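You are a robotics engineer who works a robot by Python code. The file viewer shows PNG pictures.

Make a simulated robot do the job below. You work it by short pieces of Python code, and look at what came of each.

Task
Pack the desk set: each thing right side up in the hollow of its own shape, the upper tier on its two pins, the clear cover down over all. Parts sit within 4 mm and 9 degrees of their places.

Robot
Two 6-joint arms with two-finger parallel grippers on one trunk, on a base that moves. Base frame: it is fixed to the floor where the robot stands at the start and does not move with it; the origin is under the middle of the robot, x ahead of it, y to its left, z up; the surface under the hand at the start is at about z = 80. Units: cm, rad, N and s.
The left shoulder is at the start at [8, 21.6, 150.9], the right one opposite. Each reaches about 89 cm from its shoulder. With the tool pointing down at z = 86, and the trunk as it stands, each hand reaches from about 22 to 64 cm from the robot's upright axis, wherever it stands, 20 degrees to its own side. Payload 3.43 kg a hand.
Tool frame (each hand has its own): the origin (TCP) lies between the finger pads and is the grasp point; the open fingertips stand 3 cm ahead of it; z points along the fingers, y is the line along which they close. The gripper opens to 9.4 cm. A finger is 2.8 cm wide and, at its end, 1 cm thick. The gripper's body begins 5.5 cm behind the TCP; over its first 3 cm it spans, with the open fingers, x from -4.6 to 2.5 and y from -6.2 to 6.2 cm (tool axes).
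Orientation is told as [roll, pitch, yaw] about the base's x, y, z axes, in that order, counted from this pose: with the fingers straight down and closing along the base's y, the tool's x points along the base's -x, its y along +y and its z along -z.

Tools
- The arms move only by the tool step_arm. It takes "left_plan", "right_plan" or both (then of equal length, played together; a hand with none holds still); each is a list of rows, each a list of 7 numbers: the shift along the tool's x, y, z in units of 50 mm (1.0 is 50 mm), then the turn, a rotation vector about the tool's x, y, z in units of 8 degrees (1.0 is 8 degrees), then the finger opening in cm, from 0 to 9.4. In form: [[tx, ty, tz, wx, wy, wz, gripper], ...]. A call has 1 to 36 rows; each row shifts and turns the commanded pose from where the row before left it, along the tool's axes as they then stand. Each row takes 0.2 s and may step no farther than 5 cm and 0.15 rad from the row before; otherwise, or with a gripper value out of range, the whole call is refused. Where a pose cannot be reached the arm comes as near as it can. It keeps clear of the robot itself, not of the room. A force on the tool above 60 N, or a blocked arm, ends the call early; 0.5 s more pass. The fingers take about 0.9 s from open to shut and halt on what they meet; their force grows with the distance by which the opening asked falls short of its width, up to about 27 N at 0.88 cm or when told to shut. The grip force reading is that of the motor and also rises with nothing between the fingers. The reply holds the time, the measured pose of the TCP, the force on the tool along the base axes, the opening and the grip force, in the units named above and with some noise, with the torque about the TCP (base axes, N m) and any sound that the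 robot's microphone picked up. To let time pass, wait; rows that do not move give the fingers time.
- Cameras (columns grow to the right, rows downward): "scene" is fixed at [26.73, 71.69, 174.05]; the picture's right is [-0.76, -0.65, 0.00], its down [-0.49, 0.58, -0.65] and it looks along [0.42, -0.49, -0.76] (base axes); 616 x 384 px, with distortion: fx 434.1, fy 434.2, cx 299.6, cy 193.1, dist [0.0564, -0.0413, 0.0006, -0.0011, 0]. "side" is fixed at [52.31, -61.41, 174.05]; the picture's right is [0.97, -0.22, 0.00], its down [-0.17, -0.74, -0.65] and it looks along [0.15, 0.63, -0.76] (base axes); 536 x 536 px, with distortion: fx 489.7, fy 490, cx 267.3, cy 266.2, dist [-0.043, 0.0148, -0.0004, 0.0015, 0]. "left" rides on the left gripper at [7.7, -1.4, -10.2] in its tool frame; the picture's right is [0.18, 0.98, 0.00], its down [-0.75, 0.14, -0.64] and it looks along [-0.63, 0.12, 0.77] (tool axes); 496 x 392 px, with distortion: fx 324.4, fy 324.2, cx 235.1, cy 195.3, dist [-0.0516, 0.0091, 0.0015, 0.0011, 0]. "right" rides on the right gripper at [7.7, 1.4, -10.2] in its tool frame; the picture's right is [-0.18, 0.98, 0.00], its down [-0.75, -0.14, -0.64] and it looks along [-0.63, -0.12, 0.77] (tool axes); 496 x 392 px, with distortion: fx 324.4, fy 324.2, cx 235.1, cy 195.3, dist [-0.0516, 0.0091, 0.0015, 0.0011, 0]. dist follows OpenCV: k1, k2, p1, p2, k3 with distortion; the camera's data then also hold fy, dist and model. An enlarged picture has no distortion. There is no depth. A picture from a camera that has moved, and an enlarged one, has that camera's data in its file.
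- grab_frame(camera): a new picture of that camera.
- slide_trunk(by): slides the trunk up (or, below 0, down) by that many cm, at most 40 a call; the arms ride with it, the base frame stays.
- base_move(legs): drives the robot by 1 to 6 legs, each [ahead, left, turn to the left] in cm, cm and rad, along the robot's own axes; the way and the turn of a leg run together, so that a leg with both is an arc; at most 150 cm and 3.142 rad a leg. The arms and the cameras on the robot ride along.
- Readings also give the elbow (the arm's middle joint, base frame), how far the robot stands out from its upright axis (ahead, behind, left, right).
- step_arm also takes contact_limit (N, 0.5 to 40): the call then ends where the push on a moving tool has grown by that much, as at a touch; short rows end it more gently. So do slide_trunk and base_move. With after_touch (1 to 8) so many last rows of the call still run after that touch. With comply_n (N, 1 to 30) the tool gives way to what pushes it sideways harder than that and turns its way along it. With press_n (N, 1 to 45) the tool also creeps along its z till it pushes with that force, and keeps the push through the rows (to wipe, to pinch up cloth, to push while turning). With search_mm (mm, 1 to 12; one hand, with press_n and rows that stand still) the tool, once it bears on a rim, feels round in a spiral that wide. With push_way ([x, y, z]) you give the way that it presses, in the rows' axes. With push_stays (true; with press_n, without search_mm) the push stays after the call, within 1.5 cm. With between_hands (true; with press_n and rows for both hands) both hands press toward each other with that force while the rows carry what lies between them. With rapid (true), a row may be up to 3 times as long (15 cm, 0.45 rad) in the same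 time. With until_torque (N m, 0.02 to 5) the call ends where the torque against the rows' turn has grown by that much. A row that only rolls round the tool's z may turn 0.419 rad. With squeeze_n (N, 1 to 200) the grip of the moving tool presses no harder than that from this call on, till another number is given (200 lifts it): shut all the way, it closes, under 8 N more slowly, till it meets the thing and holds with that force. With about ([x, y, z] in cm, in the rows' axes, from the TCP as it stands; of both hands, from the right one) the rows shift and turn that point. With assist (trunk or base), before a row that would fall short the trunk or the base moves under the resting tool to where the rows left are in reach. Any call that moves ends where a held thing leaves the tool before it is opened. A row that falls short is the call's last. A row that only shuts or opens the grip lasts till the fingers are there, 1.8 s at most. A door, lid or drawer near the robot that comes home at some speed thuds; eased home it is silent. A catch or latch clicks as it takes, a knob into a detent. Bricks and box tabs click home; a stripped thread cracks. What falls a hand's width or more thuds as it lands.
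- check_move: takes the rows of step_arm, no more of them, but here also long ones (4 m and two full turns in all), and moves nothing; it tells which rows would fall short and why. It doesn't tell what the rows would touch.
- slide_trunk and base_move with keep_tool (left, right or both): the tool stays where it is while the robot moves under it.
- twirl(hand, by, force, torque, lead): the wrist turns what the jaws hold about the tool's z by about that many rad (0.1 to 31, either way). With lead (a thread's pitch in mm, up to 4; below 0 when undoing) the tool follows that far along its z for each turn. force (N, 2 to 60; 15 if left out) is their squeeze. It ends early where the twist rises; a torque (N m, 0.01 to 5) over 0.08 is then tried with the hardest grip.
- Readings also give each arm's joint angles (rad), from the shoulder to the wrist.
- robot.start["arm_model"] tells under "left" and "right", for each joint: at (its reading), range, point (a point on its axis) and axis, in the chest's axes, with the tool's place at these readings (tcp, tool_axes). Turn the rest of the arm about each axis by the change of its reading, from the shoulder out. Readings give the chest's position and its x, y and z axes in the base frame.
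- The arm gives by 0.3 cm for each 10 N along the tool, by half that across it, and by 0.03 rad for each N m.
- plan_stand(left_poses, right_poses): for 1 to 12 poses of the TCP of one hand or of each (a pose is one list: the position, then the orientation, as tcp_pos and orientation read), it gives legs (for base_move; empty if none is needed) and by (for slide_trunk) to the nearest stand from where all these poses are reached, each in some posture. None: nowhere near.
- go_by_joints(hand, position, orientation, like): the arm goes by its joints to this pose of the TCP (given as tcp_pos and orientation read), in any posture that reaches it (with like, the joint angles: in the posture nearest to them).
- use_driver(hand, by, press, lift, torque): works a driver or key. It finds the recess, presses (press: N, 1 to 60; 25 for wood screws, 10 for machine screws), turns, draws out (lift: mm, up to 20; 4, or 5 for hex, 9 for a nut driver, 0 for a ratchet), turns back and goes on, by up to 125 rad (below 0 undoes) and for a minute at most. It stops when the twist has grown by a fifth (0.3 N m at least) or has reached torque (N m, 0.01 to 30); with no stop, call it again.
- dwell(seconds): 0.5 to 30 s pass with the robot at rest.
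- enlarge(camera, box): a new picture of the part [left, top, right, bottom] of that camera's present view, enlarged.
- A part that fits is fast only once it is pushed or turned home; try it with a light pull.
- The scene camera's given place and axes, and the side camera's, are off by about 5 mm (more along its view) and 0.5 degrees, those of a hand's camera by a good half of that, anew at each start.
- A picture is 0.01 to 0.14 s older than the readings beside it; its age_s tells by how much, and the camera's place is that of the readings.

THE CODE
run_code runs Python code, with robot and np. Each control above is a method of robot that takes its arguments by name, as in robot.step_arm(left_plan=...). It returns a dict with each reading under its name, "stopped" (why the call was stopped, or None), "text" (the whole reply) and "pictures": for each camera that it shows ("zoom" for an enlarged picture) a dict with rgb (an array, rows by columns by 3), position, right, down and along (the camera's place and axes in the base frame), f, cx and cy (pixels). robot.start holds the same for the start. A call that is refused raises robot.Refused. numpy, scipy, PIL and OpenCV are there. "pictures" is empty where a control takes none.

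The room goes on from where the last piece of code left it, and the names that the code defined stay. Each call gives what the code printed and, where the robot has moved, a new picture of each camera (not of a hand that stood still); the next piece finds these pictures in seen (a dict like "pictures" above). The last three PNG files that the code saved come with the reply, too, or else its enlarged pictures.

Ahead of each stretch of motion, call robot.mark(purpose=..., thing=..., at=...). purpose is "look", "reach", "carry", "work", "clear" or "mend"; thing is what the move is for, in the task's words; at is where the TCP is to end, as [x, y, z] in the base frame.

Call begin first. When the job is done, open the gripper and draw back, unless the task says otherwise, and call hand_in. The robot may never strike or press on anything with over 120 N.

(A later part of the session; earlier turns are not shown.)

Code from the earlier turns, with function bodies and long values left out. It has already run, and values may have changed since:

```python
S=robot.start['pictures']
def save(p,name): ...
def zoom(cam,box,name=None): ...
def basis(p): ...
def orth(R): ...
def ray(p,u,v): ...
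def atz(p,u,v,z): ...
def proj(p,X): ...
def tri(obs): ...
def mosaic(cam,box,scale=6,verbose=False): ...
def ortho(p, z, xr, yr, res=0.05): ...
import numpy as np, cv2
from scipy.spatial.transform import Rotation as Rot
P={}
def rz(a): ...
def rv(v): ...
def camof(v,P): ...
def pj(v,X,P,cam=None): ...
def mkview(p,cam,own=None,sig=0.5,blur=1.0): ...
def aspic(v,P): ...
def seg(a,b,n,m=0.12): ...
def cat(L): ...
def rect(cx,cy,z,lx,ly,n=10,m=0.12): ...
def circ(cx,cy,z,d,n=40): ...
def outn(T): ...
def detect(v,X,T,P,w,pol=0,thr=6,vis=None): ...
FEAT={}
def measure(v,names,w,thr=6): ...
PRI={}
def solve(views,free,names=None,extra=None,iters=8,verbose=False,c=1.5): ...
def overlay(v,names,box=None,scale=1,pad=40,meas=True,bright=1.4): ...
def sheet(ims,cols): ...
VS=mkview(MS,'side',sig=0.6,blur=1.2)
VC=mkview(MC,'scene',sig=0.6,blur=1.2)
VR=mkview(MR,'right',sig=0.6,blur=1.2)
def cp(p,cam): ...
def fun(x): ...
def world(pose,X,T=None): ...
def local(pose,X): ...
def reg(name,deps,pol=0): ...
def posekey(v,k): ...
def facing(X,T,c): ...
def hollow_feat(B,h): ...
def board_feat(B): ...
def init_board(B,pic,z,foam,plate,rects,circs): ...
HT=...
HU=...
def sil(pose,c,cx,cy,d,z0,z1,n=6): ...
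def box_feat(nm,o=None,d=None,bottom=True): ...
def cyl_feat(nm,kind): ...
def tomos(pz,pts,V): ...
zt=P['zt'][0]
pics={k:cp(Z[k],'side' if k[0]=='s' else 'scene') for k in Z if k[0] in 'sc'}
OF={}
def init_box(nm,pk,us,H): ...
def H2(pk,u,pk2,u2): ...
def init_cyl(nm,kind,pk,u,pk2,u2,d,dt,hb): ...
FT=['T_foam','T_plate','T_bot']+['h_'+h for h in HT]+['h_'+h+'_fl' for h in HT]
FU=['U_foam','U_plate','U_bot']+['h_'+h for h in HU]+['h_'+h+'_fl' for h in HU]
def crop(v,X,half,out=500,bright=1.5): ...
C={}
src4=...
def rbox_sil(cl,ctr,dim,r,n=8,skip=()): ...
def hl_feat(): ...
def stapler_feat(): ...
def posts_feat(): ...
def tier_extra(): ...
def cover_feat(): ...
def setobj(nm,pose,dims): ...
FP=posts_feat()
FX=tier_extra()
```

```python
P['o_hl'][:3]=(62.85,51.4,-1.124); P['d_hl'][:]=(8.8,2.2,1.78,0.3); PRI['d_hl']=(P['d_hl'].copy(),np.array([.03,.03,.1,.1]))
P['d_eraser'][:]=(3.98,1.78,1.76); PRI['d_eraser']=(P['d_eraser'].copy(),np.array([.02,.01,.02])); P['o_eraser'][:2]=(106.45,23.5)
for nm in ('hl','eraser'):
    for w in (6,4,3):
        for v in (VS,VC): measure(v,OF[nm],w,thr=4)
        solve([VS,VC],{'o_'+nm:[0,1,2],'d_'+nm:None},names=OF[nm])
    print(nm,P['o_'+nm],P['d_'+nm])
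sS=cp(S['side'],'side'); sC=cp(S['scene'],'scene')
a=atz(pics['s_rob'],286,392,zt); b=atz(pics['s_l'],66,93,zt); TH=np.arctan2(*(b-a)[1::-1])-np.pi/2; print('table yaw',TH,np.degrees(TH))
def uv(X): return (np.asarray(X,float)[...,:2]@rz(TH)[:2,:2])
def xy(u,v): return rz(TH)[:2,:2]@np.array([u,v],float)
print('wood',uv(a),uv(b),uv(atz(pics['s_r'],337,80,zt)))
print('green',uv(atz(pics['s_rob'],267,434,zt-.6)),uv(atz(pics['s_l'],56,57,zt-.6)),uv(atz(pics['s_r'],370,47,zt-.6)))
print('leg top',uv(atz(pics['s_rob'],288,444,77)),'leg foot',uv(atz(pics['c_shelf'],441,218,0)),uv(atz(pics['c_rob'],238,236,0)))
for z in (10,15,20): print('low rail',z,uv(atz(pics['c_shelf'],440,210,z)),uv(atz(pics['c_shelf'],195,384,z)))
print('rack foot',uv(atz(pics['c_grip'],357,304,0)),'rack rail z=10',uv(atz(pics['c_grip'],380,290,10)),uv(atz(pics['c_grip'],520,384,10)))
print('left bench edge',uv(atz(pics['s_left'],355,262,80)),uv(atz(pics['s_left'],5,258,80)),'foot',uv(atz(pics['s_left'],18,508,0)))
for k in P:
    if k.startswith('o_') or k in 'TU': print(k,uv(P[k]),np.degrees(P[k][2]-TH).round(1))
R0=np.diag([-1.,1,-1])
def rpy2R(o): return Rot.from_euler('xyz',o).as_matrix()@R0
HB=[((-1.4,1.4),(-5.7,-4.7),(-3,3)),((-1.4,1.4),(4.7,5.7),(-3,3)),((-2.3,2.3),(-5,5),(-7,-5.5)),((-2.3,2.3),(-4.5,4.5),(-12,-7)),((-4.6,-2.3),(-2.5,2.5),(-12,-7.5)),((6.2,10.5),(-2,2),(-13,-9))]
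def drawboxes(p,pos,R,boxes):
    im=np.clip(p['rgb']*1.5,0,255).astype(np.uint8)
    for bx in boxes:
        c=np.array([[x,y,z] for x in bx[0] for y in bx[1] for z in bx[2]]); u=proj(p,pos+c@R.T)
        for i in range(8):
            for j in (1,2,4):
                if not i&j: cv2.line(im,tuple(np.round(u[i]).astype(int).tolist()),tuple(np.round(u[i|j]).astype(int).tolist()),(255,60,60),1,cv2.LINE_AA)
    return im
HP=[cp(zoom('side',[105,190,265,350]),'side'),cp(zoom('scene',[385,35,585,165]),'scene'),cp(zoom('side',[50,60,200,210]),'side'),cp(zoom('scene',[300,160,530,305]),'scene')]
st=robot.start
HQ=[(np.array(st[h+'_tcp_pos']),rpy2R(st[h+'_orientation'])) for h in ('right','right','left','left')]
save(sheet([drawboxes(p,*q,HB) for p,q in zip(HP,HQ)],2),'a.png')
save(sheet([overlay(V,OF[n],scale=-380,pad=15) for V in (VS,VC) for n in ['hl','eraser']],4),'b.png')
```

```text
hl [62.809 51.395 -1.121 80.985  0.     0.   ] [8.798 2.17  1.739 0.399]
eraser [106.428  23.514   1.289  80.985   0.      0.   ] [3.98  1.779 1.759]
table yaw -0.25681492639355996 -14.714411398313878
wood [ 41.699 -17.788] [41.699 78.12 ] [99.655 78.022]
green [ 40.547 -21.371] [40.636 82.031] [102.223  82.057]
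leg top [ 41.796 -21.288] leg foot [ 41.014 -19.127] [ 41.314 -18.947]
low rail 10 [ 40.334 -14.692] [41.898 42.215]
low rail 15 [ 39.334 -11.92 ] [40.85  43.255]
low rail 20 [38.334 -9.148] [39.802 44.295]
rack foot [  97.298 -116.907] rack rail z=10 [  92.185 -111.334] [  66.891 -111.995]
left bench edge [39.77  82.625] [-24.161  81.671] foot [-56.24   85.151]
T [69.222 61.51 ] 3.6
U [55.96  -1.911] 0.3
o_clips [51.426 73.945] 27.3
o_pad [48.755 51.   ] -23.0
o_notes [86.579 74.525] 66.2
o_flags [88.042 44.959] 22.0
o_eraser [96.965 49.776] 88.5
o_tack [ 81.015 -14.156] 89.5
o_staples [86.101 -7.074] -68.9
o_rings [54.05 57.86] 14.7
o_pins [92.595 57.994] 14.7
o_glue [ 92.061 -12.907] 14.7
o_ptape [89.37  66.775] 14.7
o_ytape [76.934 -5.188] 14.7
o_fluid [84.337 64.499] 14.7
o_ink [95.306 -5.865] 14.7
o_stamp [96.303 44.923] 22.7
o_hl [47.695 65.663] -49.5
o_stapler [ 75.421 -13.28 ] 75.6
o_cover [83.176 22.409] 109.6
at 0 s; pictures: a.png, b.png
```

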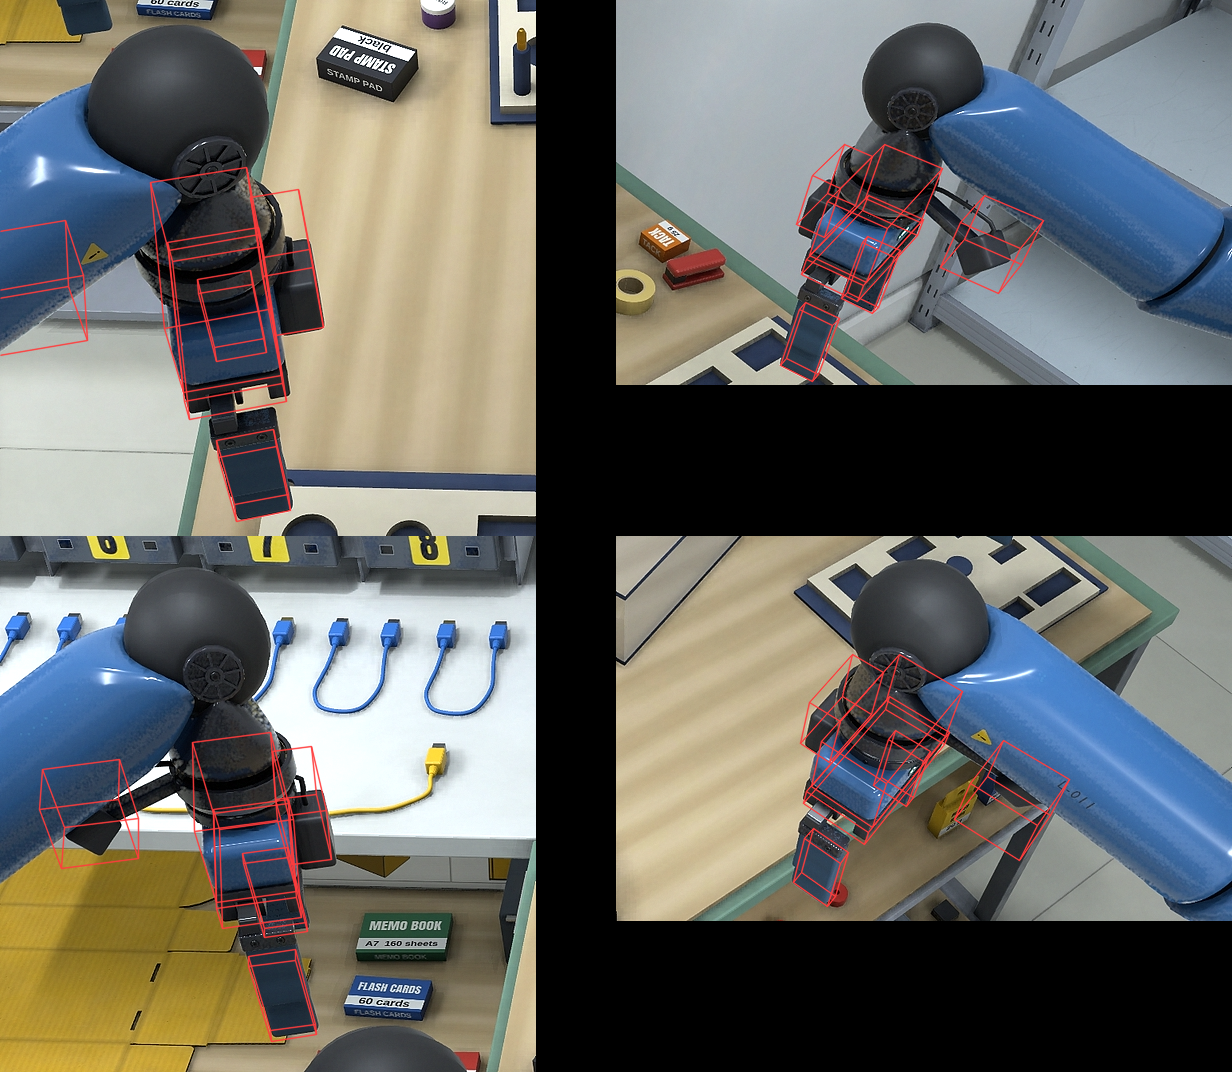

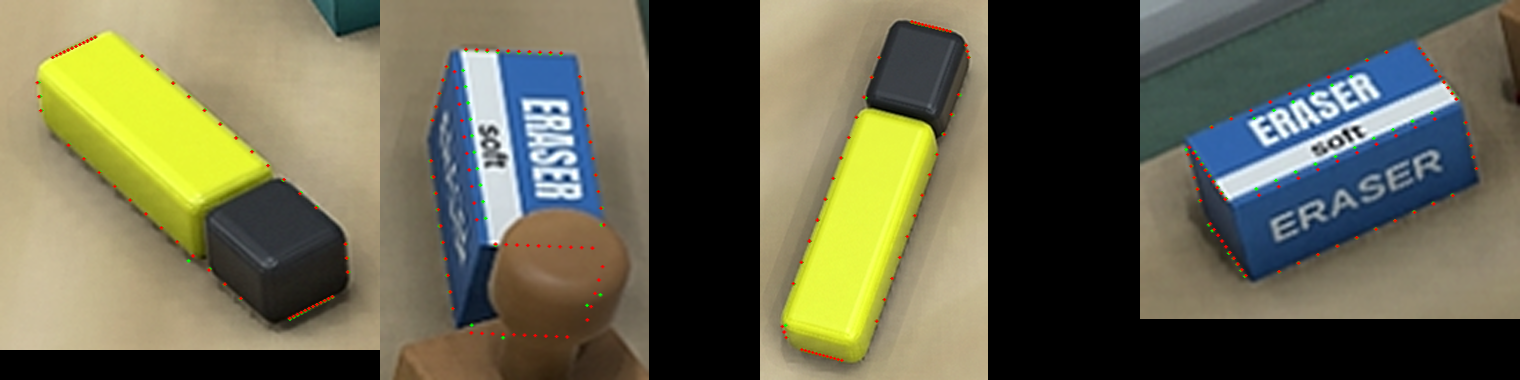

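```python
src5=r'''
AM=robot.start['arm_model']['left']
JI=[0,1,3,4,5,6]
AT=np.array(AM['at'])[JI]; RNG=np.array(AM['range'])[JI]; PT=np.array(AM['point'])[JI]; AX=np.array(AM['axis'])[JI]; AX/=np.linalg.norm(AX,axis=1)[:,None]
TC=np.array(AM['tcp']); RT=orth(np.array(AM['tool_axes']).T)
def fk(q):
    R=np.eye(3);t=np.zeros(3);pts=[];axs=[]
    for i in range(6):
        pts.append(R@PT[i]+t);axs.append(R@AX[i]); Ri=rv(AX[i]*(q[i]-AT[i])); t=t+R@(PT[i]-Ri@PT[i]); R=R@Ri
    return R@TC+t,R@RT,np.array(pts),np.array(axs)
def rlog(R): return Rot.from_matrix(R).as_rotvec()
def ik(p,R,chest,q0=None):
    co,cR=chest; p=cR.T@(p-co); R=cR.T@R
    if q0 is None:
        w=p-R[:,2]*20.5; d=w-PT[1]; a=np.arctan2(d[1],d[0]); L=np.linalg.norm(d)
        el=2*np.arccos(min(.99,L/68.4)); sh=np.arctan2(np.hypot(d[0],d[1]),-d[2])-el*0.47
        yaw=np.arctan2(-R[1,0],-R[0,0]); q7=(yaw-a+np.pi)%(2*np.pi)-np.pi
        q0=np.array([a,sh,el,0,-(sh+el),q7])
    q=np.array(q0,float)
    for it in range(40):
        pp,RR,pts,axs=fk(q); e=np.r_[p-pp,20*rlog(R@RR.T)]
        if np.linalg.norm(e)<1e-3: break
        J=np.vstack([np.cross(axs,pp-pts).T,20*axs.T]); dq=J.T@np.linalg.solve(J@J.T+np.eye(6)*(0.5 if it<30 else 5),e)
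        q+=dq*min(1,0.4/np.abs(dq).max()); q[2]=max(q[2],0.03)
    marg=np.minimum(q-RNG[:,0],RNG[:,1]-q)
    return q,np.linalg.norm(e),marg,pts@cR.T+co
def toolR(yaw,tilt=0.):
    """yaw in the base frame; tilt: fingers lean toward the yaw direction"""
    return rz(yaw)@rv([0,-tilt,0])@R0
def yawtilt(R):
    yaw=np.arctan2(-R[0,1],R[1,1]); z=rz(-yaw)@R[:,2]; return yaw,np.arctan2(z[0],-z[2])
def chest_at(u0,v0,hd,trunk): return np.r_[xy(u0,v0),150.81+trunk],rz(TH+np.radians(hd))
def boxpts(bx,step=0.7):
    g=[np.linspace(a,b,max(2,int(np.ceil((b-a)/step))+1)) for a,b in bx]; G=np.stack(np.meshgrid(*g,indexing='ij'),-1)
    m=np.zeros(G.shape[:3],bool); m[[0,-1]]=1; m[:,[0,-1]]=1; m[:,:,[0,-1]]=1; return G[m]
BODY=np.vstack([boxpts(b) for b in [((-2.5,2.5),(-5.1,5.1),(-12,-5.5)),((-4.7,-2.3),(-2.6,2.6),(-12,-7.3)),((6.2,10.5),(-3.6,0.8),(-13,-9)),((2.5,6.5),(-2,0.5),(-14,-10.5)),((-4.2,4.2),(-4.2,4.2),(-16,-11.5))]])
F1=boxpts(((-1.4,1.4),(0,1.0),(1.5,3)),0.45); F2=np.vstack([boxpts(((-1.45,1.45),(0,1.5),(-5.5,1.5)),0.6)])
def handpts(w):
    F=np.vstack([F1,F2])+[0,w/2,0]; return np.vstack([F,F*[1,-1,1]]),BODY
def sd_box(X,pose,half,ctr):
    q=np.abs(local(pose,X)-ctr)-half; return np.linalg.norm(np.maximum(q,0),axis=1)+np.minimum(q.max(1),0)
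def sd_cyl(X,pose,cx,cy,d,z0,z1):
    Y=local(pose,X); q=np.stack([np.hypot(Y[:,0]-cx,Y[:,1]-cy)-d/2,np.abs(Y[:,2]-(z0+z1)/2)-(z1-z0)/2],1)
    return np.linalg.norm(np.maximum(q,0),axis=1)+np.minimum(q.max(1),0)
ROUND=['rings','pins','glue','ptape','ytape','fluid','ink']
def height(nm): return P['d_'+nm][1] if nm in ROUND else (4.7 if nm=='stamp' else P['d_'+nm][2])
def obstacles(X,skip=()):
    D={}; U_=uv(X)
    D['table']=np.where(U_[:,0]>38,X[:,2]-P['zt'][0],99); D['wall']=102.2-U_[:,0]
    for B in 'TU':
        if B in skip: continue
        d=P[B+'dim']; D[B]=np.minimum(sd_box(X,P[B],np.array([d[0],d[1],d[4]])/2,[0,0,-d[4]/2]),sd_box(X,P[B],np.array([d[2],d[3],d[5]])/2,[0,0,-d[4]-d[5]/2]))
    D['post']=np.min([sd_cyl(X,P['T'],a*8.5,b*13,1.4,0,4.6 if a>0 else 6.6) for a in (1,-1) for b in (1,-1)],0)
    if 'U' not in skip and 'knob' not in skip: D['knob']=sd_cyl(X,P['U'],0,0,2.8,0,3.05)
    for nm in OF:
        if nm in skip: continue
        d=P['d_'+nm]; o=P['o_'+nm]
        if nm in ROUND: D[nm]=np.minimum(sd_cyl(X,o,0,0,d[0],0,d[3]+.2),sd_cyl(X,o,0,0,d[2],0,d[1]))
        else: D[nm]=sd_box(X,o,d[:3]/2,[0,0,d[2]/2])
        if nm=='stamp': D[nm]=np.minimum(D[nm],sd_cyl(X,o,0,0,2.0,0,4.7))
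        if nm=='cover': D['handle']=sd_box(X,o,d[3:6]/2,[0,0,d[2]+d[5]/2])
    return D
def clearance(p,R,w,pts=None,held=None,skip=()):
    out={}
    def upd(tag,X,r=0,sk=()):
        for k,d in obstacles(X,tuple(skip)+tuple(sk)).items(): out[tag+':'+k]=d.min()-r
    F,B=handpts(w); upd('fing',p+F@R.T); upd('body',p+B@R.T)
    if held is not None: upd('held',p+held@R.T)
    if pts is not None:
        t=np.linspace(0,1,14)[:,None]; upd('arm',np.vstack([pts[1]+(pts[2]-pts[1])*t,pts[2]+(pts[4]-pts[2])*t]),6.0)
    return out
def worst(c,n=4): return ', '.join('%s %.2f'%(k,v) for k,v in sorted(c.items(),key=lambda kv:kv[1])[:n])
def tipoff(tilt):
    """depth of the fingertip's lowest point under the TCP, and forward offset of the grip's middle"""
    r=0.25; t=abs(tilt); depth=(3-r)*np.cos(t)+(1.4-r)*np.sin(t)+r
    return depth,np.sign(tilt)*min(2.4*np.sin(t),0.55)
def grasp_pose(xyc,zb,yaw,tilt,tip):
    depth,fw=tipoff(tilt); d=np.array([np.cos(yaw),np.sin(yaw)])
    return np.r_[np.array(xyc[:2])-fw*d,zb+tip+depth],toolR(yaw,tilt)
def hollow_pose(nm):
    B='T' if nm in HT else 'U'; q=P['h_'+nm]; X=world(P[B],np.array([[q[0],q[1],-P[B+'dim'][4]]]))[0]
    return X,P[B][2]+np.pi/2,B
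'''
exec(src5)
q,e,m,pts=ik(np.array(st['left_tcp_pos']),rpy2R(st['left_orientation']),(np.array(st['chest position']),np.eye(3))); print(q,e,pts[2])
def test(nm,stand,yaw,tilt,w,yaw2,tip=1.0,stand2=None,lift=8):
    ch=chest_at(*stand); o=P['o_'+nm]; t=np.radians(tilt)
    X,hy,B=hollow_pose(nm)
    for tag,c,zb,y,ch,sk in (('pick',o,o[3],yaw,ch,(nm,)),('place',X,X[2],yaw2,chest_at(*(stand2 or stand)),(nm,))):
        p,R=grasp_pose(c,zb,TH+np.radians(y),t,tip); q,e,m,pts=ik(p,R,ch); q2,e2,m2,_=ik(p+[0,0,lift],R,ch,q)
        cl=clearance(p,R,w,pts,skip=sk); cl={k:v for k,v in cl.items() if k not in('fing:table','fing:T','fing:U')}
        print('%-8s%-6s'%(nm,tag),q.round(2),'err %.2f marg %.2f@%d | lifted %.2f@%d |'%(e,m.min(),m.argmin(),m2.min(),m2.argmin()),worst(cl,3))
SR=(5.6,-9,-50,-9)
test('stapler',SR,75.6,0,3.8,90.3)
test('stapler',SR,75.6-180,0,3.8,-89.7)
test('tack',SR,-0.5,0,5.3,0.3)
test('staples',SR,21.1,0,6.4,0.3)
test('staples',SR,-68.9,0,4,-89.7)
test('ytape',SR,0,0,6.6,30,stand2=(5.6,35,-50,-9))
SR2=(5.6,-9,-50,-17)
test('ink',SR2,-3,22,5.2,20,tip=1.2,stand2=(5.6,35,-50,-17))
test('glue',SR2,-8,22,4.6,35,tip=1.2,stand2=(5.6,35,-50,-17))
SM=(5.6,35,-50,-17)
test('hl',SM,-49.5,0,3.6,-89.7)
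test('rings',SM,0,0,4.3,-30)
test('pad',SM,-23,0,5.8,-86.4)
test('pad',SM,67,0,8.4,3.6)
test('clips',SM,27.3,0,4.6,93.6)
test('notes',SM,66.2,25,6.2,3.6)
test('notes',SM,-23.8,25,6.2,3.6)
test('fluid',SM,20,15,4,20,tip=1.2)
test('pins',SM,14,22,5.8,14)
test('ptape',SM,20,22,4.9,-50)
test('stamp',SM,22.7,25,3.6,93.6)
test('eraser',SM,-1.5,25,5.4,0.3)
test('flags',SM,-68,12,7.2,0.3)
```

```text
[ 0.212 -0.008  2.018  0.002 -2.009 -0.211] 1.712444656893233e-06 [ 11.263  22.339 114.565]
stapler pick   [ 0.63  0.42  1.12 -0.   -1.54  1.56] err 0.00 marg 0.47@4 | lifted 0.21@4 | fing:tack 0.52, fing:ytape 4.32, fing:staples 7.34
stapler place  [ 0.48 -0.32  1.99  0.   -1.68  1.97] err 0.00 marg 0.33@4 | lifted 0.07@4 | fing:knob 6.26, body:knob 7.39, body:U 8.72
stapler pick   [ 0.63  0.42  1.12 -0.   -1.54 -1.58] err 0.00 marg 0.47@4 | lifted 0.21@4 | fing:tack 0.52, fing:ytape 4.32, fing:staples 7.34
stapler place  [ 0.48 -0.32  1.99  0.   -1.68 -1.18] err 0.00 marg 0.33@4 | lifted 0.07@4 | fing:knob 6.26, body:knob 7.39, body:U 8.72
tack    pick   [ 0.64  0.65  0.73 -0.   -1.38  0.23] err 0.00 marg 0.63@4 | lifted 0.33@4 | fing:stapler 2.23, fing:ytape 2.93, fing:staples 3.22
tack    place  [ 1.09  0.01  1.69 -0.   -1.69 -0.22] err 0.00 marg 0.31@4 | lifted 0.06@4 | fing:knob 5.19, body:knob 6.81, body:U 8.72
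staples pick   [ 0.77  0.91  0.22 -0.   -1.11  0.47] err 0.78 marg 0.18@2 | lifted -6.03@1 | fing:glue 1.93, fing:tack 3.38, fing:ytape 3.86
staples place  [ 0.86 -0.02  1.71 -0.   -1.7   0.02] err 0.00 marg 0.31@4 | lifted 0.06@4 | fing:knob 4.49, body:knob 6.20, body:U 8.72
staples pick   [ 0.77  0.91  0.22 -0.   -1.11 -1.1 ] err 0.78 marg 0.18@2 | lifted -6.03@1 | fing:tack 2.68, fing:ytape 3.11, fing:ink 3.71
staples place  [ 0.85 -0.01  1.71 -0.   -1.7  -1.55] err 0.00 marg 0.31@4 | lifted 0.06@4 | fing:knob 1.51, body:knob 5.67, fing:ytape 8.67
ytape   pick   [ 0.79  0.42  1.11 -0.   -1.54  0.08] err 0.00 marg 0.47@4 | lifted 0.22@4 | fing:stapler 0.01, fing:tack 2.43, body:cover 4.43
ytape   place  [ 1.45  0.41  1.15 -0.   -1.56 -0.06] err 0.00 marg 0.41@0 | lifted 0.20@4 | body:post 3.97, fing:post 4.44, body:T 8.61
ink     pick   [ 0.8   0.81  0.65 -0.01 -1.08  0.02] err 0.00 marg 0.61@2 | lifted 0.65@4 | fing:glue 1.65, fing:wall 4.84, body:glue 4.86
ink     place  [ 1.12 -0.15  2.07 -0.04 -1.54  0.1 ] err 0.00 marg 0.47@4 | lifted 0.20@4 | fing:post -0.46, body:post 1.39, fing:rings 5.50
glue    pick   [ 0.69  0.69  0.88 -0.02 -1.18  0.05] err 0.00 marg 0.82@4 | lifted 0.57@4 | fing:ink 1.88, fing:staples 3.11, body:stapler 6.29
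glue    place  [ 1.54  0.03  1.88  0.02 -1.53 -0.05] err 0.00 marg 0.33@0 | lifted 0.23@4 | fing:post 0.44, body:post 2.83, fing:clips 5.10
hl      pick   [ 1.71 -0.11  2.05 -0.   -1.94 -1.71] err 0.00 marg 0.06@4 | lifted -0.20@4 | fing:clips 2.78, body:clips 6.82, fing:rings 7.34
hl      place  [-0.23  0.42  1.38  0.   -1.8  -0.46] err 0.00 marg 0.21@4 | lifted -0.02@4 | fing:knob 1.71, body:knob 5.67, body:U 8.72
rings   pick   [ 1.39 -0.11  2.05 -0.   -1.94 -0.51] err 0.00 marg 0.06@4 | lifted -0.20@4 | fing:hl 2.09, fing:pad 2.29, body:post 6.39
rings   place  [-0.03  0.31  1.54  0.   -1.86  0.38] err 0.00 marg 0.15@4 | lifted -0.08@4 | fing:knob 3.26, body:knob 5.85, body:U 8.72
pad     pick   [ 1.24 -0.33  2.24 -0.   -1.91 -0.77] err 0.00 marg 0.09@4 | lifted -0.20@4 | fing:rings 2.66, fing:hl 6.07, body:rings 7.61
pad     place  [ 1.35  0.15  1.78 -0.   -1.92 -1.98] err 0.00 marg 0.09@4 | lifted -0.16@4 | fing:rings 3.43, body:post 5.80, fing:hl 7.12
pad     pick   [ 1.24 -0.33  2.24 -0.   -1.91  0.8 ] err 0.00 marg 0.09@4 | lifted -0.20@4 | fing:rings 5.81, fing:post 6.60, body:post 7.32
pad     place  [ 1.35  0.15  1.78 -0.   -1.92 -0.41] err 0.00 marg 0.09@4 | lifted -0.16@4 | fing:rings 6.30, fing:post 6.63, body:post 7.48
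clips   pick   [ 1.78  0.13  1.78 -0.   -1.91 -0.43] err 0.00 marg 0.08@0 | lifted -0.15@4 | body:post 4.12, fing:hl 4.91, fing:post 5.40
clips   place  [ 1.4   0.59  1.1  -0.   -1.69  1.11] err 0.00 marg 0.32@4 | lifted 0.09@4 | fing:post 2.36, body:post 4.22, fing:notes 4.80
notes   pick   [ 1.27  0.85  0.56 -0.33 -1.11  0.86] err 0.00 marg 0.53@2 | lifted 0.60@0 | fing:ptape 2.95, fing:post 3.80, body:fluid 3.98
notes   place  [ 1.16 -0.01  1.91  0.09 -1.47 -0.21] err 0.00 marg 0.54@4 | lifted 0.28@4 | body:post 2.50, fing:post 3.78, body:pad 7.02
notes   pick   [ 1.48  1.02  0.22  0.43 -1.03 -1.21] err 0.43 marg 0.18@2 | lifted -5.14@1 | fing:ptape 2.39, body:post 3.53, fing:fluid 4.21
notes   place  [ 1.16 -0.01  1.91  0.09 -1.47 -0.21] err 0.00 marg 0.54@4 | lifted 0.28@4 | body:post 2.50, fing:post 3.78, body:pad 7.02
fluid   pick   [ 1.24  0.59  1.08  0.   -1.41 -0.02] err 0.00 marg 0.60@4 | lifted 0.37@4 | fing:ptape 2.49, fing:notes 4.30, fing:pins 4.73
fluid   place  [ 1.3   0.15  1.76  0.02 -1.65 -0.08] err 0.00 marg 0.36@4 | lifted 0.11@4 | body:post 6.55, body:T 8.18, body:rings 8.83
pins    pick   [ 1.1   0.75  0.76 -0.01 -1.13  0.02] err 0.00 marg 0.73@2 | lifted 0.62@4 | fing:eraser 2.98, fing:ptape 3.18, body:post 3.35
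pins    place  [ 1.27  0.24  1.61  0.06 -1.47 -0.15] err 0.00 marg 0.54@4 | lifted 0.30@4 | fing:fluid 6.35, body:post 6.71, body:T 7.51
ptape   pick   [ 1.24  0.72  0.81  0.01 -1.15 -0.03] err 0.00 marg 0.62@0 | lifted 0.60@4 | fing:notes 0.90, fing:fluid 2.70, fing:pins 3.19
ptape   place  [-0.18 -0.01  1.92 -0.07 -1.53  0.17] err 0.00 marg 0.48@4 | lifted 0.22@4 | fing:knob 7.57, body:U 7.61, body:table 8.78
stamp   pick   [ 0.85  0.87  0.52 -0.21 -1.    0.5 ] err 0.00 marg 0.49@2 | lifted 0.70@4 | body:cover -2.75, fing:eraser -0.03, fing:wall 2.98
stamp   place  [ 0.9   0.4   1.36 -0.44 -1.76  1.52] err 0.00 marg 0.25@4 | lifted 0.04@4 | body:cover 0.86, fing:post 0.98, body:post 2.67
eraser  pick   [ 0.99  0.9   0.45  0.08 -0.92 -0.18] err 0.00 marg 0.41@2 | lifted 0.75@4 | fing:stamp -0.32, fing:pins 2.64, fing:wall 3.15
eraser  place  [-0.35  0.65  0.94 -0.41 -1.45  1.25] err 0.00 marg 0.56@4 | lifted 0.34@4 | fing:knob 2.90, body:knob 6.16, body:U 7.37
flags   pick   [ 0.98  0.77  0.76  0.2  -1.47 -1.31] err 0.00 marg 0.54@4 | lifted 0.28@4 | fing:stamp 1.62, body:cover 2.26, fing:cover 2.60
flags   place  [-0.18  0.88  0.56 -0.19 -1.34  1.09] err 0.00 marg 0.52@2 | lifted 0.38@4 | fing:knob 4.18, body:knob 5.87, body:U 8.25
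at 0 s; pictures: none, as the robot has not moved
```

```python
src6=r'''
ST=dict(r=robot.start,w=9.4,held=None,rel=None,n=0,stand=0)
LOG=[]
def take(r,show=True):
    ST['r']=r; LOG.append({k:v for k,v in r.items() if k not in('pictures','arm_model')})
    if show:
        print('t',r['t'],'stopped',r['stopped'],'tcp',r['left_tcp_pos'],r['left_orientation'],'F',r['left_ft_force'],'M',r['left_moment'],'w',r['left_width'],'grip',r['left_grasp_force'],'chest',r['chest position'])
        known=('t:','left_','right_','trunk travel','robot x','stands out','chest ')
        for l in r['text'].split('\n'):
            if l.strip() and not l.startswith(known): print('  >',l)
    return r
def chest_now(): r=ST['r']; return np.array(r['chest position']),orth(np.array(r['chest axes']).T)
def read_pose(): r=ST['r']; return np.array(r['left_tcp_pos']),rpy2R(r['left_orientation'])
def q_now(): return np.array(ST['r']['left_joint angles'])[JI]
def wp(p,R,w,v=4.0,ref=None):
    y,t=yawtilt(R)
    if ref is not None: y=ref+(y-ref+np.pi)%(2*np.pi)-np.pi
    return np.r_[p,y,t,w,v]
def path(W,smooth=2.5,wmax=0.135):
    """W rows: x,y,z,yaw,tilt,opening,speed(cm/row). Corners are blended."""
    W=np.array(W,float); d=np.diff(W,axis=0)
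    dt=np.maximum.reduce([np.linalg.norm(d[:,:3],axis=1)/W[1:,6],np.hypot(d[:,3],d[:,4])/wmax,np.full(len(d),0.05)])
    T=np.r_[0,np.cumsum(dt)]; n=int(np.ceil(T[-1]+smooth)); ts=np.linspace(0,T[-1]+smooth,n+1)
    k=np.linspace(0,smooth,21); kw=np.sin(np.linspace(0.25,np.pi-0.25,21)); kw/=kw.sum()
    return np.stack([sum(w*np.interp(ts-s,T,W[:,c]) for s,w in zip(k,kw)) for c in range(6)],1)
def poses_of(Q,Rs=None,Re=None):
    n=len(Q)-1; out=[]
    e0=rlog(Rs@toolR(*Q[0,3:5]).T) if Rs is not None else np.zeros(3); e1=rlog(Re@toolR(*Q[-1,3:5]).T) if Re is not None else np.zeros(3)
    for i,q in enumerate(Q):
        s=min(1,i/max(1,0.6*n)); out.append((q[:3],rv(e0*(1-s)+e1*s)@toolR(q[3],q[4]),q[5]))
    return out
def rows_of(PS_):
    return [[float(x) for x in np.r_[a[1].T@(b[0]-a[0])/5,rlog(a[1].T@b[1])/np.radians(8),np.clip(b[2],0,9.4)]] for a,b in zip(PS_[:-1],PS_[1:])]
def heldpts(nm,rel):
    if nm=='U': d=P['Udim']; X=np.vstack([boxpts(((-d[2]/2,d[2]/2),(-d[3]/2,d[3]/2),(-1.2,0)),0.8)])
    else:
        d=P['d_'+nm]
        if nm in ROUND: X=np.vstack([circ(0,0,z,d[0],16)[0] for z in (0,d[3])]+[[[0,0,0]]])
        else: X=boxpts(((-d[0]/2,d[0]/2),(-d[1]/2,d[1]/2),(0,d[2])),0.9)
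    return X@rel[1].T+rel[0]
def check(PS_,chest=None,q=None,held='auto',skip=(),wid=None,show=True,sub=2):
    chest=chest or chest_now(); q=q_now() if q is None else q; best={}; mm=(9,0,0); emax=0; dq=0
    if held=='auto': held=(ST['held'],ST['rel']) if ST['held'] else None
    hp=heldpts(*held) if held else None; sk=tuple(skip)+((held[0],) if held else ())
    if held and held[0]=='U': sk+=tuple(HU)
    for i in range(1,len(PS_)):
        for s in np.arange(1,sub+1)/sub:
            a,b=PS_[i-1],PS_[i]; p=a[0]+(b[0]-a[0])*s; R=a[1]@rv(s*rlog(a[1].T@b[1]))
            q1,e,m,pts=ik(p,R,chest,q); dq=max(dq,np.abs(q1-q).max()*sub) if i>1 else dq; q=q1; emax=max(emax,e)
            if m.min()<mm[0]: mm=(m.min(),m.argmin(),i)
            w=wid if wid is not None else (ST['r']['left_width'] if held and b[2]<0.1 else b[2])
            for k,v in clearance(p,R,w,pts,hp,sk).items():
                if k not in best or v<best[k][0]: best[k]=(v,i)
    if show: print('rows %d, ik err %.2f, joint margin %.2f (j%d,row %d), max dq/row %.2f | '%(len(PS_)-1,emax,*mm,dq)+', '.join('%s %.2f@%d'%(k,*v) for k,v in sorted(best.items(),key=lambda kv:kv[1][0])[:7]))
    return q,best,mm,emax
def go(PS_,purpose,thing,**kw):
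    rows=rows_of(PS_); robot.mark(purpose=purpose,thing=thing,at=[round(float(x),2) for x in PS_[-1][0]])
    r=take(robot.step_arm(left_plan=rows,**kw)); ST['cmd']=PS_[-1]; p,R=read_pose()
    print('   read - aim',(p-PS_[-1][0]).round(2),rlog(R@PS_[-1][1].T).round(4)); return r
def leg_to(u0,v0,hd):
    c,R=chest_now(); h0=np.arctan2(R[1,0],R[0,0]); th=TH+np.radians(hd)-h0; D=rz(-h0)[:2,:2]@(xy(u0,v0)-c[:2])
    if abs(th)>1e-4: V=np.array([[np.sin(th),-(1-np.cos(th))],[1-np.cos(th),np.sin(th)]])/th; D=np.linalg.solve(V,D)
    return [float(D[0]),float(D[1]),float(th)]
# ---- vision with occlusion
def hand_sdf(X,tool,w):
    Y=(X-tool[0])@tool[1]; Y=Y.copy(); Y[:,1]=np.abs(Y[:,1]); out=np.full(len(Y),99.)
    for bx in [((-1.47,1.47),(w/2+.08,w/2+1.15),(1.2,3.08)),((-1.55,1.55),(w/2+.08,w/2+1.7),(-5.5,1.5)),((-2.5,2.5),(0,5.3),(-12,-5.4)),((-4.7,-2.3),(0,2.6),(-12,-7.3)),((-4.3,4.3),(0,4.3),(-18,-11.5))]:
        b=np.array(bx); q=np.abs(Y-b.mean(1))-(b[:,1]-b[:,0])/2; out=np.minimum(out,np.linalg.norm(np.maximum(q,0),axis=1)+np.minimum(q.max(1),0))
    return out
def owner(nm):
    if nm.startswith('h_'): return 'T' if nm.split('_')[1] in HT else 'U'
    if nm.startswith('post'): return 'post'
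    if nm=='U_knob': return 'knob'
    return nm.split('_')[0]
def occluded(v,X,nm):
    c=camof(v,P)[1]; d=c-X; L=np.linalg.norm(d,axis=1); d/=L[:,None]; ow=owner(nm)
    s=np.r_[np.arange(0.15,3,0.15),np.arange(3,16,0.35)]; Y=(X[:,None]+d[:,None]*s[None,:,None]).reshape(-1,3); ss=np.tile(s,len(X))
    near=[k for k in OF if np.linalg.norm(X[:,:2]-P['o_'+k][:2],axis=1).min()>(45 if k=='cover' else 14)]
    D=obstacles(Y,skip=tuple(near)+(ow,)+(('U',) if ow=='knob' else ())); occ=np.zeros(len(Y),bool)
    for k,dd in D.items():
        if k in('table','wall',ow) or (ow=='cover' and k=='handle') or (k=='cover' and v.get('glass')): continue
        occ|=dd<(-0.02 if k in('T','U') else 0.05)
    occ=occ.reshape(len(X),-1).any(1)
    if v.get('tool') is not None:
        s=np.r_[np.arange(0.0,3,0.15),np.arange(3,45,0.4)]; Y=(X[:,None]+d[:,None]*s[None,:,None]).reshape(-1,3)
        o=hand_sdf(Y,v['tool'],v['w'])<0
        if v['cam']!='left':
            Yt=(Y-v['tool'][0])@v['tool'][1]; o|=(Yt[:,0]>2)&(Yt[:,0]<10.5)&(abs(Yt[:,1]+1.2)<2.3)&(Yt[:,2]<-9)&(Yt[:,2]>-14)
        o=o.reshape(len(X),-1)&(s[None]<L[:,None]-1); occ|=o.any(1)
        if v['cam']!='left':
            pts=v['arm']; t=np.linspace(0,1,14)[:,None]
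            for A,r in ((pts[1]+(pts[2]-pts[1])*t,7.5),(pts[2]+(pts[4]-pts[2])*t,5.8)):
                occ|=(np.linalg.norm(np.cross(A[None]-X[:,None],d[:,None]),axis=2)<r).any(1)
    return occ
def measure2(v,names,wcm,thr=4):
    cam=camof(v,P); H,W=v['rgb'].shape[:2]
    for nm in names:
        f=FEAT[nm]; X,T,vis=f(P,v,cam[1]); vis=np.ones(len(X),bool) if vis is None else vis.copy()
        u=pj(v,X,P,cam); vis&=(u[:,0]>0)&(u[:,0]<W)&(u[:,1]>0)&(u[:,1]<H)&((X-cam[1])@cam[0][2]>1)
        if vis.any(): vis[vis]=~occluded(v,X[vis],nm)
        w=max(2.0,wcm*v['f']/np.linalg.norm(X.mean(0)-cam[1]))
        v['meas'][nm]=detect(v,X,T,P,w,f.pol,thr,vis)
VIEWS=[]
def annotate(v):
    v['tool']=read_pose(); v['w']=ST['r']['left_width']; v['stand']=ST['stand']; co,cR=chest_now(); v['arm']=fk(q_now())[2]@cR.T+co; v['read']=LOG[-1] if LOG else None; return v
def snap_hand(scale=2.0,box=(0,0,496,300)):
    m=mosaic('left',list(box),scale=scale); ST['n']+=1; own='v%d'%ST['n']
    P[own]=np.zeros(6); PRI[own]=(np.zeros(6),np.array([.08,.08,.08,.002,.002,.002]))
    v=annotate(mkview(m,'left',own,sig=0.5,blur=1.0)); v['mask']=cv2.dilate((m['rgb'].max(2)==0).astype(np.uint8),np.ones((21,21),np.uint8))>0
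    VIEWS.append(v); return v
def snap_fixed(cam,X,scale=5.9):
    H,W={'side':(536,536),'scene':(384,616)}[cam]; u=proj(S[cam],X); tw,th=W/scale,H/scale
    x0=int(np.clip(u[0]-tw/2,0,W-tw-1)); y0=int(np.clip(u[1]-th/2,0,H-th-1))
    v=annotate(mkview(zoom(cam,[x0,y0,x0+int(round(tw)),y0+int(round(th))]),cam,sig=0.6,blur=1.2)); return v
def show(v,names=None,out=900,box=None,bright=1.4,pad=40):
    cam=camof(v,P); H,W=v['rgb'].shape[:2]; box=box or [0,0,W,H]
    im=np.clip(v['rgb'][box[1]:box[3],box[0]:box[2]].astype(np.float32)*bright,0,255).astype(np.uint8); sc=out/max(im.shape[:2])
    im=cv2.resize(im,None,fx=sc,fy=sc,interpolation=cv2.INTER_CUBIC if sc>1 else cv2.INTER_AREA)
    def dot(u,col):
        q=((u-box[:2]+.5)*sc-.5)*16
        if np.abs(q).max()<1e6: cv2.circle(im,(int(q[0]),int(q[1])),18,col,-1,cv2.LINE_AA,4)
    for nm in (names or v['meas']):
        if nm in v['meas'] and len(v['meas'][nm][0]):
            i,m,n=v['meas'][nm]; X=FEAT[nm](P,v,cam[1])[0][i]
            for u in m: dot(u,(0,255,0))
            for u in pj(v,X,P,cam): dot(u,(255,0,0))
    return im
def boxat(v,X,half):
    u=pj(v,X,P); h=half*v['f']/np.linalg.norm(np.array(X)-camof(v,P)[1]); H,W=v['rgb'].shape[:2]
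    return [int(np.clip(u[0]-h,0,W-20)),int(np.clip(u[1]-h,0,H-20)),int(np.clip(u[0]+h,20,W)),int(np.clip(u[1]+h,20,H))]
'''
exec(src6)
SR=(5.3,-9,-50,-10)
test('tack',SR,-0.5,0,5.3,0.3)
test('stapler',SR,75.6-180,0,3.8,-89.7)
test('staples',SR,21.1,18,6.4,0.3)
test('staples',SR,21.1,22,6.4,0.3)
for y in (-30,-15,0):
    for t in (20,28): print(y,t); test('stamp',(5.6,40,-50,-17),y,t,3.4,y-22.7+3.6+90,tip=2.4)
print(leg_to(5.3,-9,-50))
```

```text
tack    pick   [ 0.64  0.65  0.76 -0.   -1.41  0.23] err 0.00 marg 0.60@4 | lifted 0.31@4 | fing:stapler 2.23, fing:ytape 2.93, fing:staples 3.22
tack    place  [ 1.09  0.02  1.71 -0.   -1.72 -0.21] err 0.00 marg 0.28@4 | lifted 0.03@4 | fing:knob 5.19, body:knob 6.81, body:U 8.72
stapler pick   [ 0.63  0.42  1.15 -0.   -1.57 -1.58] err 0.00 marg 0.44@4 | lifted 0.19@4 | fing:tack 0.52, fing:ytape 4.32, fing:staples 7.34
stapler place  [ 0.49 -0.31  2.02  0.   -1.71 -1.18] err 0.00 marg 0.30@4 | lifted 0.04@4 | fing:knob 6.26, body:knob 7.39, body:U 8.72
staples pick   [ 0.72  0.56  0.9  -0.17 -1.19  0.57] err 0.00 marg 0.82@4 | lifted 0.55@4 | fing:glue 2.02, fing:tack 3.33, fing:ytape 3.73
staples place  [ 0.85 -0.2   1.9  -0.01 -1.39  0.03] err 0.00 marg 0.62@4 | lifted 0.36@4 | fing:knob 3.96, body:knob 4.86, body:U 7.89
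staples pick   [ 0.7   0.51  0.96 -0.21 -1.15  0.59] err 0.00 marg 0.86@4 | lifted 0.60@4 | fing:glue 1.99, fing:tack 3.40, fing:ytape 3.76
staples place  [ 0.85 -0.23  1.92 -0.01 -1.3   0.03] err 0.00 marg 0.65@2 | lifted 0.42@2 | fing:knob 3.88, body:knob 4.56, body:U 7.61
-30 20
stamp   pick   [ 0.89  1.05  0.22  0.21 -0.97 -0.63] err 0.08 marg 0.18@2 | lifted -5.28@1 | fing:eraser 0.58, body:cover 2.79, fing:wall 2.99
stamp   place  [ 0.89  0.23  1.67 -0.22 -1.63  0.65] err 0.00 marg 0.38@4 | lifted 0.15@4 | fing:post 0.95, body:post 5.06, body:cover 7.97
-30 28
stamp   pick   [ 0.91  0.83  0.63  0.29 -1.05 -0.65] err 0.00 marg 0.59@2 | lifted 0.68@4 | fing:eraser 0.64, fing:wall 2.73, body:cover 2.79
stamp   place  [ 0.85  0.17  1.72 -0.32 -1.52  0.69] err 0.00 marg 0.49@4 | lifted 0.26@4 | fing:post 0.95, body:post 4.14, body:cover 7.36
-15 20
stamp   pick   [ 0.86  0.92  0.48  0.1  -1.07 -0.28] err 0.00 marg 0.45@2 | lifted 0.63@4 | fing:eraser 0.57, body:cover 1.98, fing:wall 3.47
stamp   place  [ 0.86  0.27  1.62 -0.29 -1.69  0.92] err 0.00 marg 0.32@4 | lifted 0.10@4 | fing:post 0.55, body:post 4.81, body:cover 5.31
-15 28
stamp   pick   [ 0.87  0.76  0.75  0.14 -1.04 -0.3 ] err 0.00 marg 0.71@2 | lifted 0.70@4 | fing:eraser 0.58, body:cover 1.39, fing:wall 3.17
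stamp   place  [ 0.81  0.23  1.64 -0.42 -1.6   0.97] err 0.00 marg 0.40@4 | lifted 0.19@4 | fing:post 0.55, body:cover 4.33, body:post 4.49
0 20
stamp   pick   [ 0.83  0.9   0.52 -0.02 -1.07  0.05] err 0.00 marg 0.49@2 | lifted 0.63@4 | fing:eraser 0.75, body:cover 1.78, fing:wall 4.10
stamp   place  [ 0.84  0.32  1.54 -0.34 -1.75  1.19] err 0.00 marg 0.26@4 | lifted 0.04@4 | fing:post 0.69, body:cover 3.42, body:post 4.51
0 28
stamp   pick   [ 0.82  0.75  0.78 -0.03 -1.04  0.06] err 0.00 marg 0.74@2 | lifted 0.71@4 | fing:eraser 0.59, body:cover 1.51, fing:wall 3.80
stamp   place  [ 0.79  0.3   1.54 -0.48 -1.7   1.23] err 0.00 marg 0.31@4 | lifted 0.11@4 | fing:post 0.55, body:cover 2.20, body:post 4.03
[8.304111349669277, -7.369072962317708, -1.1294795523907246]
at 0 s; pictures: none, as the robot has not moved
```

```python
LOG.append({k:v for k,v in robot.start.items() if k not in('pictures','arm_model')})
v0=snap_hand()
NAME=dict(tack='tack box',stapler='stapler',staples='staples box',ink='ink bottle',glue='glue jar',ytape='yellow tape roll',ptape='pink tape roll',hl='highlighter',rings='rings jar',pad='stamp pad',clips='mini clips box',notes='notes block',fluid='correction fluid bottle',pins='push pins jar',stamp='stamp',eraser='eraser',flags='page flags box',U='upper tier',cover='clear cover')
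def tcp_after(u0,v0,hd,dz=0):
    c,R=chest_now(); p=R.T@(read_pose()[0]-c); return [round(float(x),1) for x in np.r_[xy(u0,v0),c[2]+dz]+rz(TH+np.radians(hd))@p]
robot.mark(purpose='reach',thing=NAME['tack'],at=tcp_after(5.3,-9,-50,-10))
r=take(robot.base_move(legs=[leg_to(5.3,-9,-50)])); print(r['text']); ST['stand']+=1
if not r['stopped']:
    r=take(robot.slide_trunk(by=-10))
c,R=chest_now(); print(uv(c),np.degrees(np.arctan2(R[1,0],R[0,0])-TH))
```

```text
t 3.5 stopped None tcp [46.36, -35.17, 104.23] [0.0, -0.001, -1.134] F [-0.3, -0.3, -0.3] M [0.02, 0.0, -0.01] w 9.41 grip 0.2 chest [2.89, -10.03, 150.76]
t: 3.5
left_tcp_pos: [46.36, -35.17, 104.23]
left_orientation: [0.0, -0.001, -1.134]
left_ft_force: [-0.3, -0.3, -0.3]
left_moment: [0.02, 0.0, -0.01]
left_width: 9.41
left_grasp_force: 0.2
left_joint angles: [0.215, -0.007, 0.0, 2.019, 0.0, -2.011, -0.215]
left_elbow: [27.66, -10.87, 114.54]
right_tcp_pos: [13.72, -57.95, 104.4]
right_orientation: [-0.001, 0.001, -1.134]
right_ft_force: [0.1, 0.6, 0.9]
right_moment: [0.0, 0.01, -0.01]
right_width: 9.42
right_grasp_force: 0.1
right_joint angles: [-0.272, 0.201, 0.0, 1.765, 0.0, -1.965, 0.272]
right_elbow: [-6.33, -34.7, 116.05]
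trunk travel left (down, up): [-84.0, 0.0]
robot x, y, heading: [2.87, -10.07, -1.132]
stands out: [52.8, 39.3, 37.0, 36.5]
chest position: [2.89, -10.03, 150.76]
chest axes: [[0.4219, -0.9066, 0.0], [0.9066, 0.4219, -0.0007], [0.0007, 0.0003, 1.0]]
t 5.3 stopped None tcp [46.2, -35.14, 94.37] [0.0, -0.001, -1.134] F [-0.2, 0.1, -0.3] M [0.01, 0.0, -0.02] w 9.41 grip 0.1 chest [2.82, -9.98, 141.06]
[ 5.262 -8.936] -50.317156401766255
at 5 s; pictures: scene, right, left, side, 110_zoom.png, 111_zoom.png, 112_zoom.png
```

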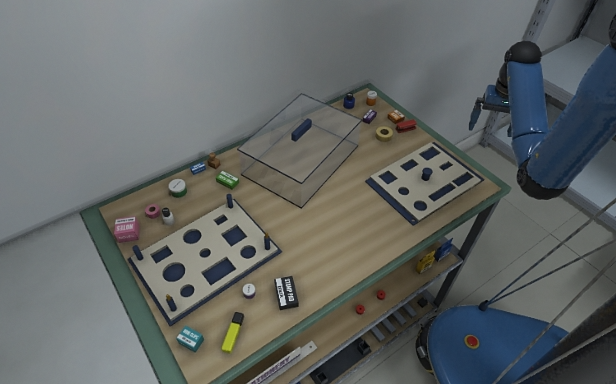

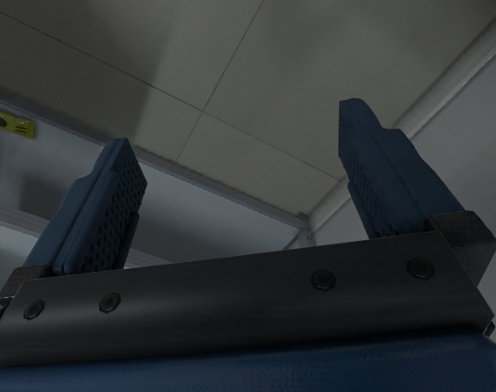

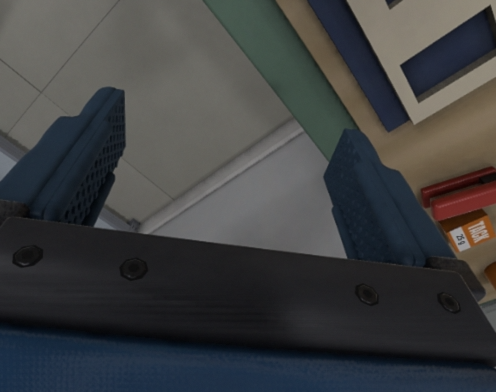

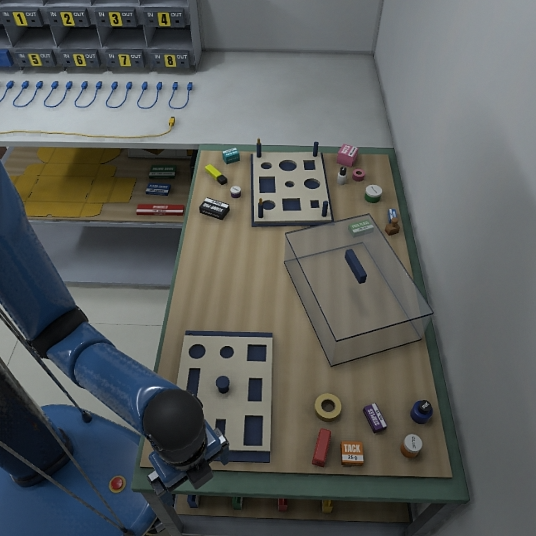

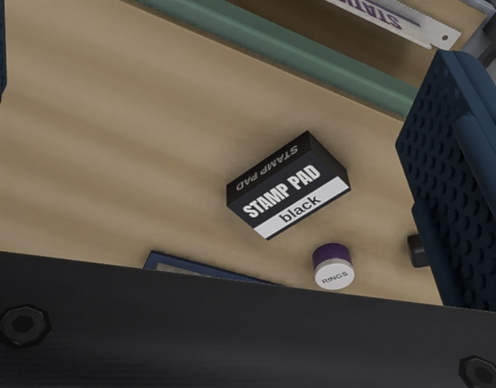

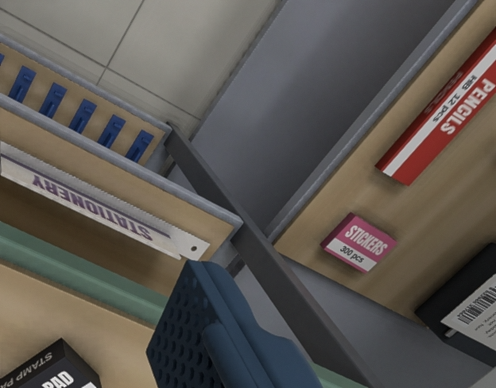

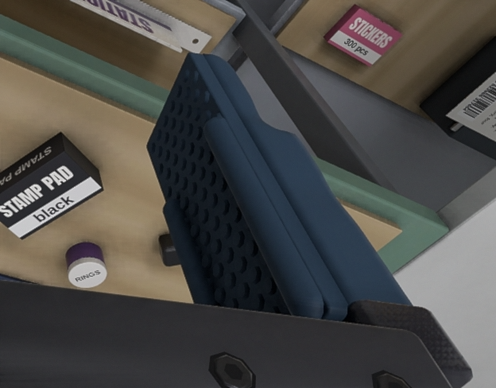

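```python
v1=snap_hand()
def feats_near(v,objs=None):
    L=FT+FP+FU+FX
    for n in (objs if objs is not None else OF):
        if n not in ('cover',): L=L+OF[n]
    return L
def localize(v,names,ws=(0.5,0.25,0.12),sig=(.5,.5,.5,.01,.01,.01),verbose=True):
    old=PRI[v['own']]; PRI[v['own']]=(np.zeros(6),np.array(sig))
    for w in ws:
        measure2(v,names,w); sd=solve([v],{v['own']:None},names=names,verbose=verbose and w==ws[-1])
    PRI[v['own']]=old
    return sd
for v in (v0,v1):
    sd=localize(v,feats_near(v)); print(P[v['own']],sd)
save(sheet([show(v0),show(v1)],1),'a.png')
p=zoom('scene',[390,270,520,384],'c_wheel')
```

```text
n 100 median |r| 0.44 frac>3 0.03 it 7
[ 0.799  0.454  0.514 -0.     0.015  0.01 ] {'v1': array([0.123, 0.135, 0.08 , 0.003, 0.003, 0.003])}
n 152 median |r| 0.66 frac>3 0.007 it 7
[ 0.165  0.132  0.527 -0.003 -0.004 -0.004] {'v2': array([0.038, 0.023, 0.04 , 0.001, 0.001, 0.001])}
at 5 s; pictures: a.png, c_wheel.png
```

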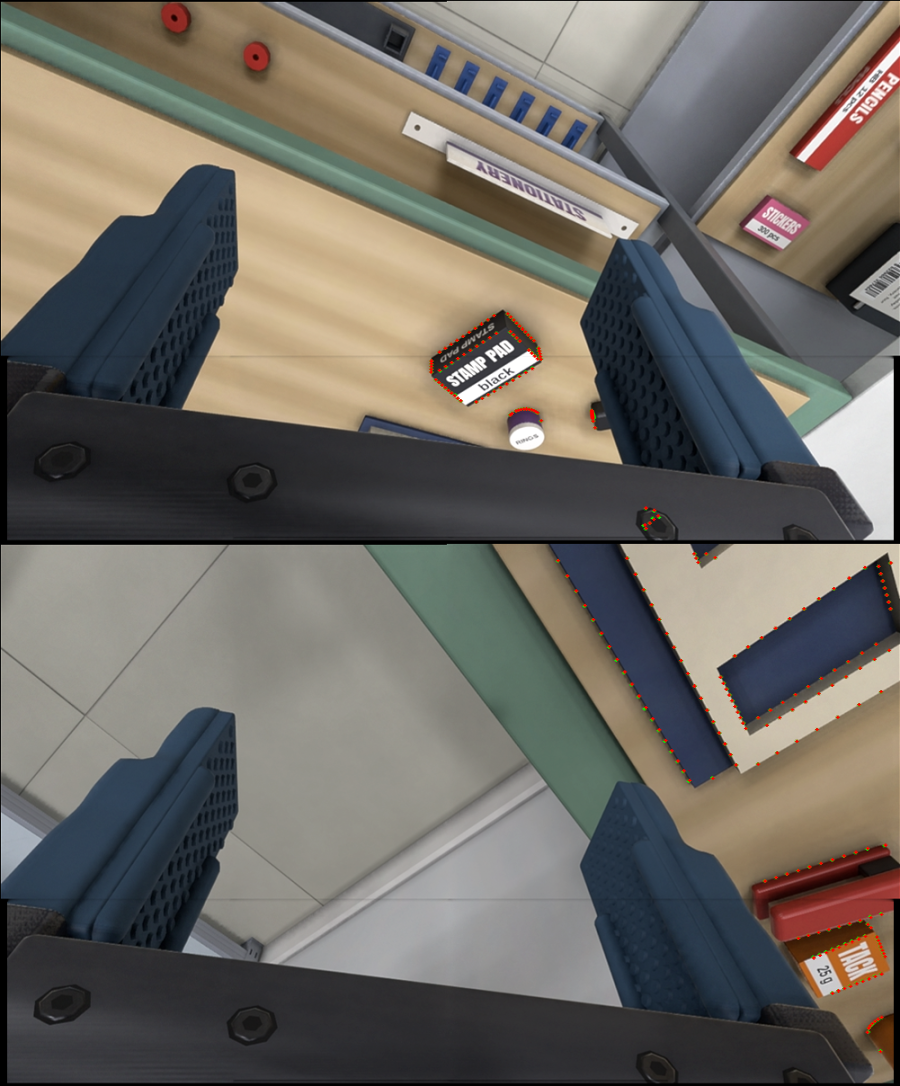

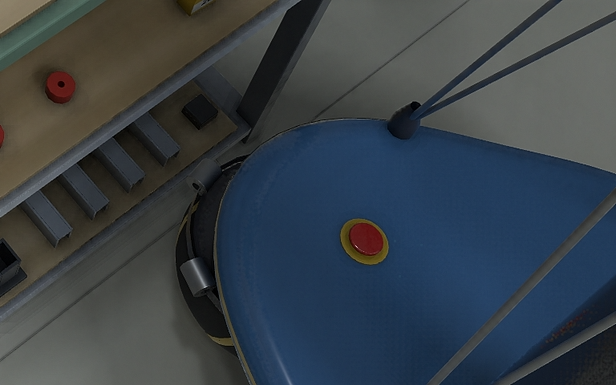

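```python
pl=zoom('left',[0,70,200,228]); pr=zoom('left',[300,110,496,268])
tp=read_pose()
Rc=np.array([pl['right'],pl['down'],pl['along']]); print((pl['position']-tp[0])@tp[1],Rc@tp[1])
print((v0['o0']-v0['tool'][0])@v0['tool'][1],v0['R0']@v0['tool'][1])
def big(p,s=2,g=2.2):
    q=dict(p); q['rgb']=np.clip(cv2.resize(p['rgb'],None,fx=s,fy=s,interpolation=cv2.INTER_CUBIC)*g/1.5,0,255).astype(np.uint8); q['f']=p['f']*s; q['cx']=(p['cx']+.5)*s-.5; q['cy']=(p['cy']+.5)*s-.5; return q
pl2,pr2=big(pl),big(pr)
save(drawboxes(pl2,*tp,HB[:2]),'a.png'); save(drawboxes(pr2,*tp,HB[:2]),'b.png')
```

```text
[  7.583  -1.466 -10.138] [[ 0.185  0.983 -0.001]
 [-0.752  0.141 -0.644]
 [-0.632  0.12   0.765]]
[  7.72   -1.4   -10.204] [[ 0.185  0.983 -0.002]
 [-0.754  0.14  -0.642]
 [-0.63   0.12   0.767]]
at 5 s; pictures: a.png, b.png
```

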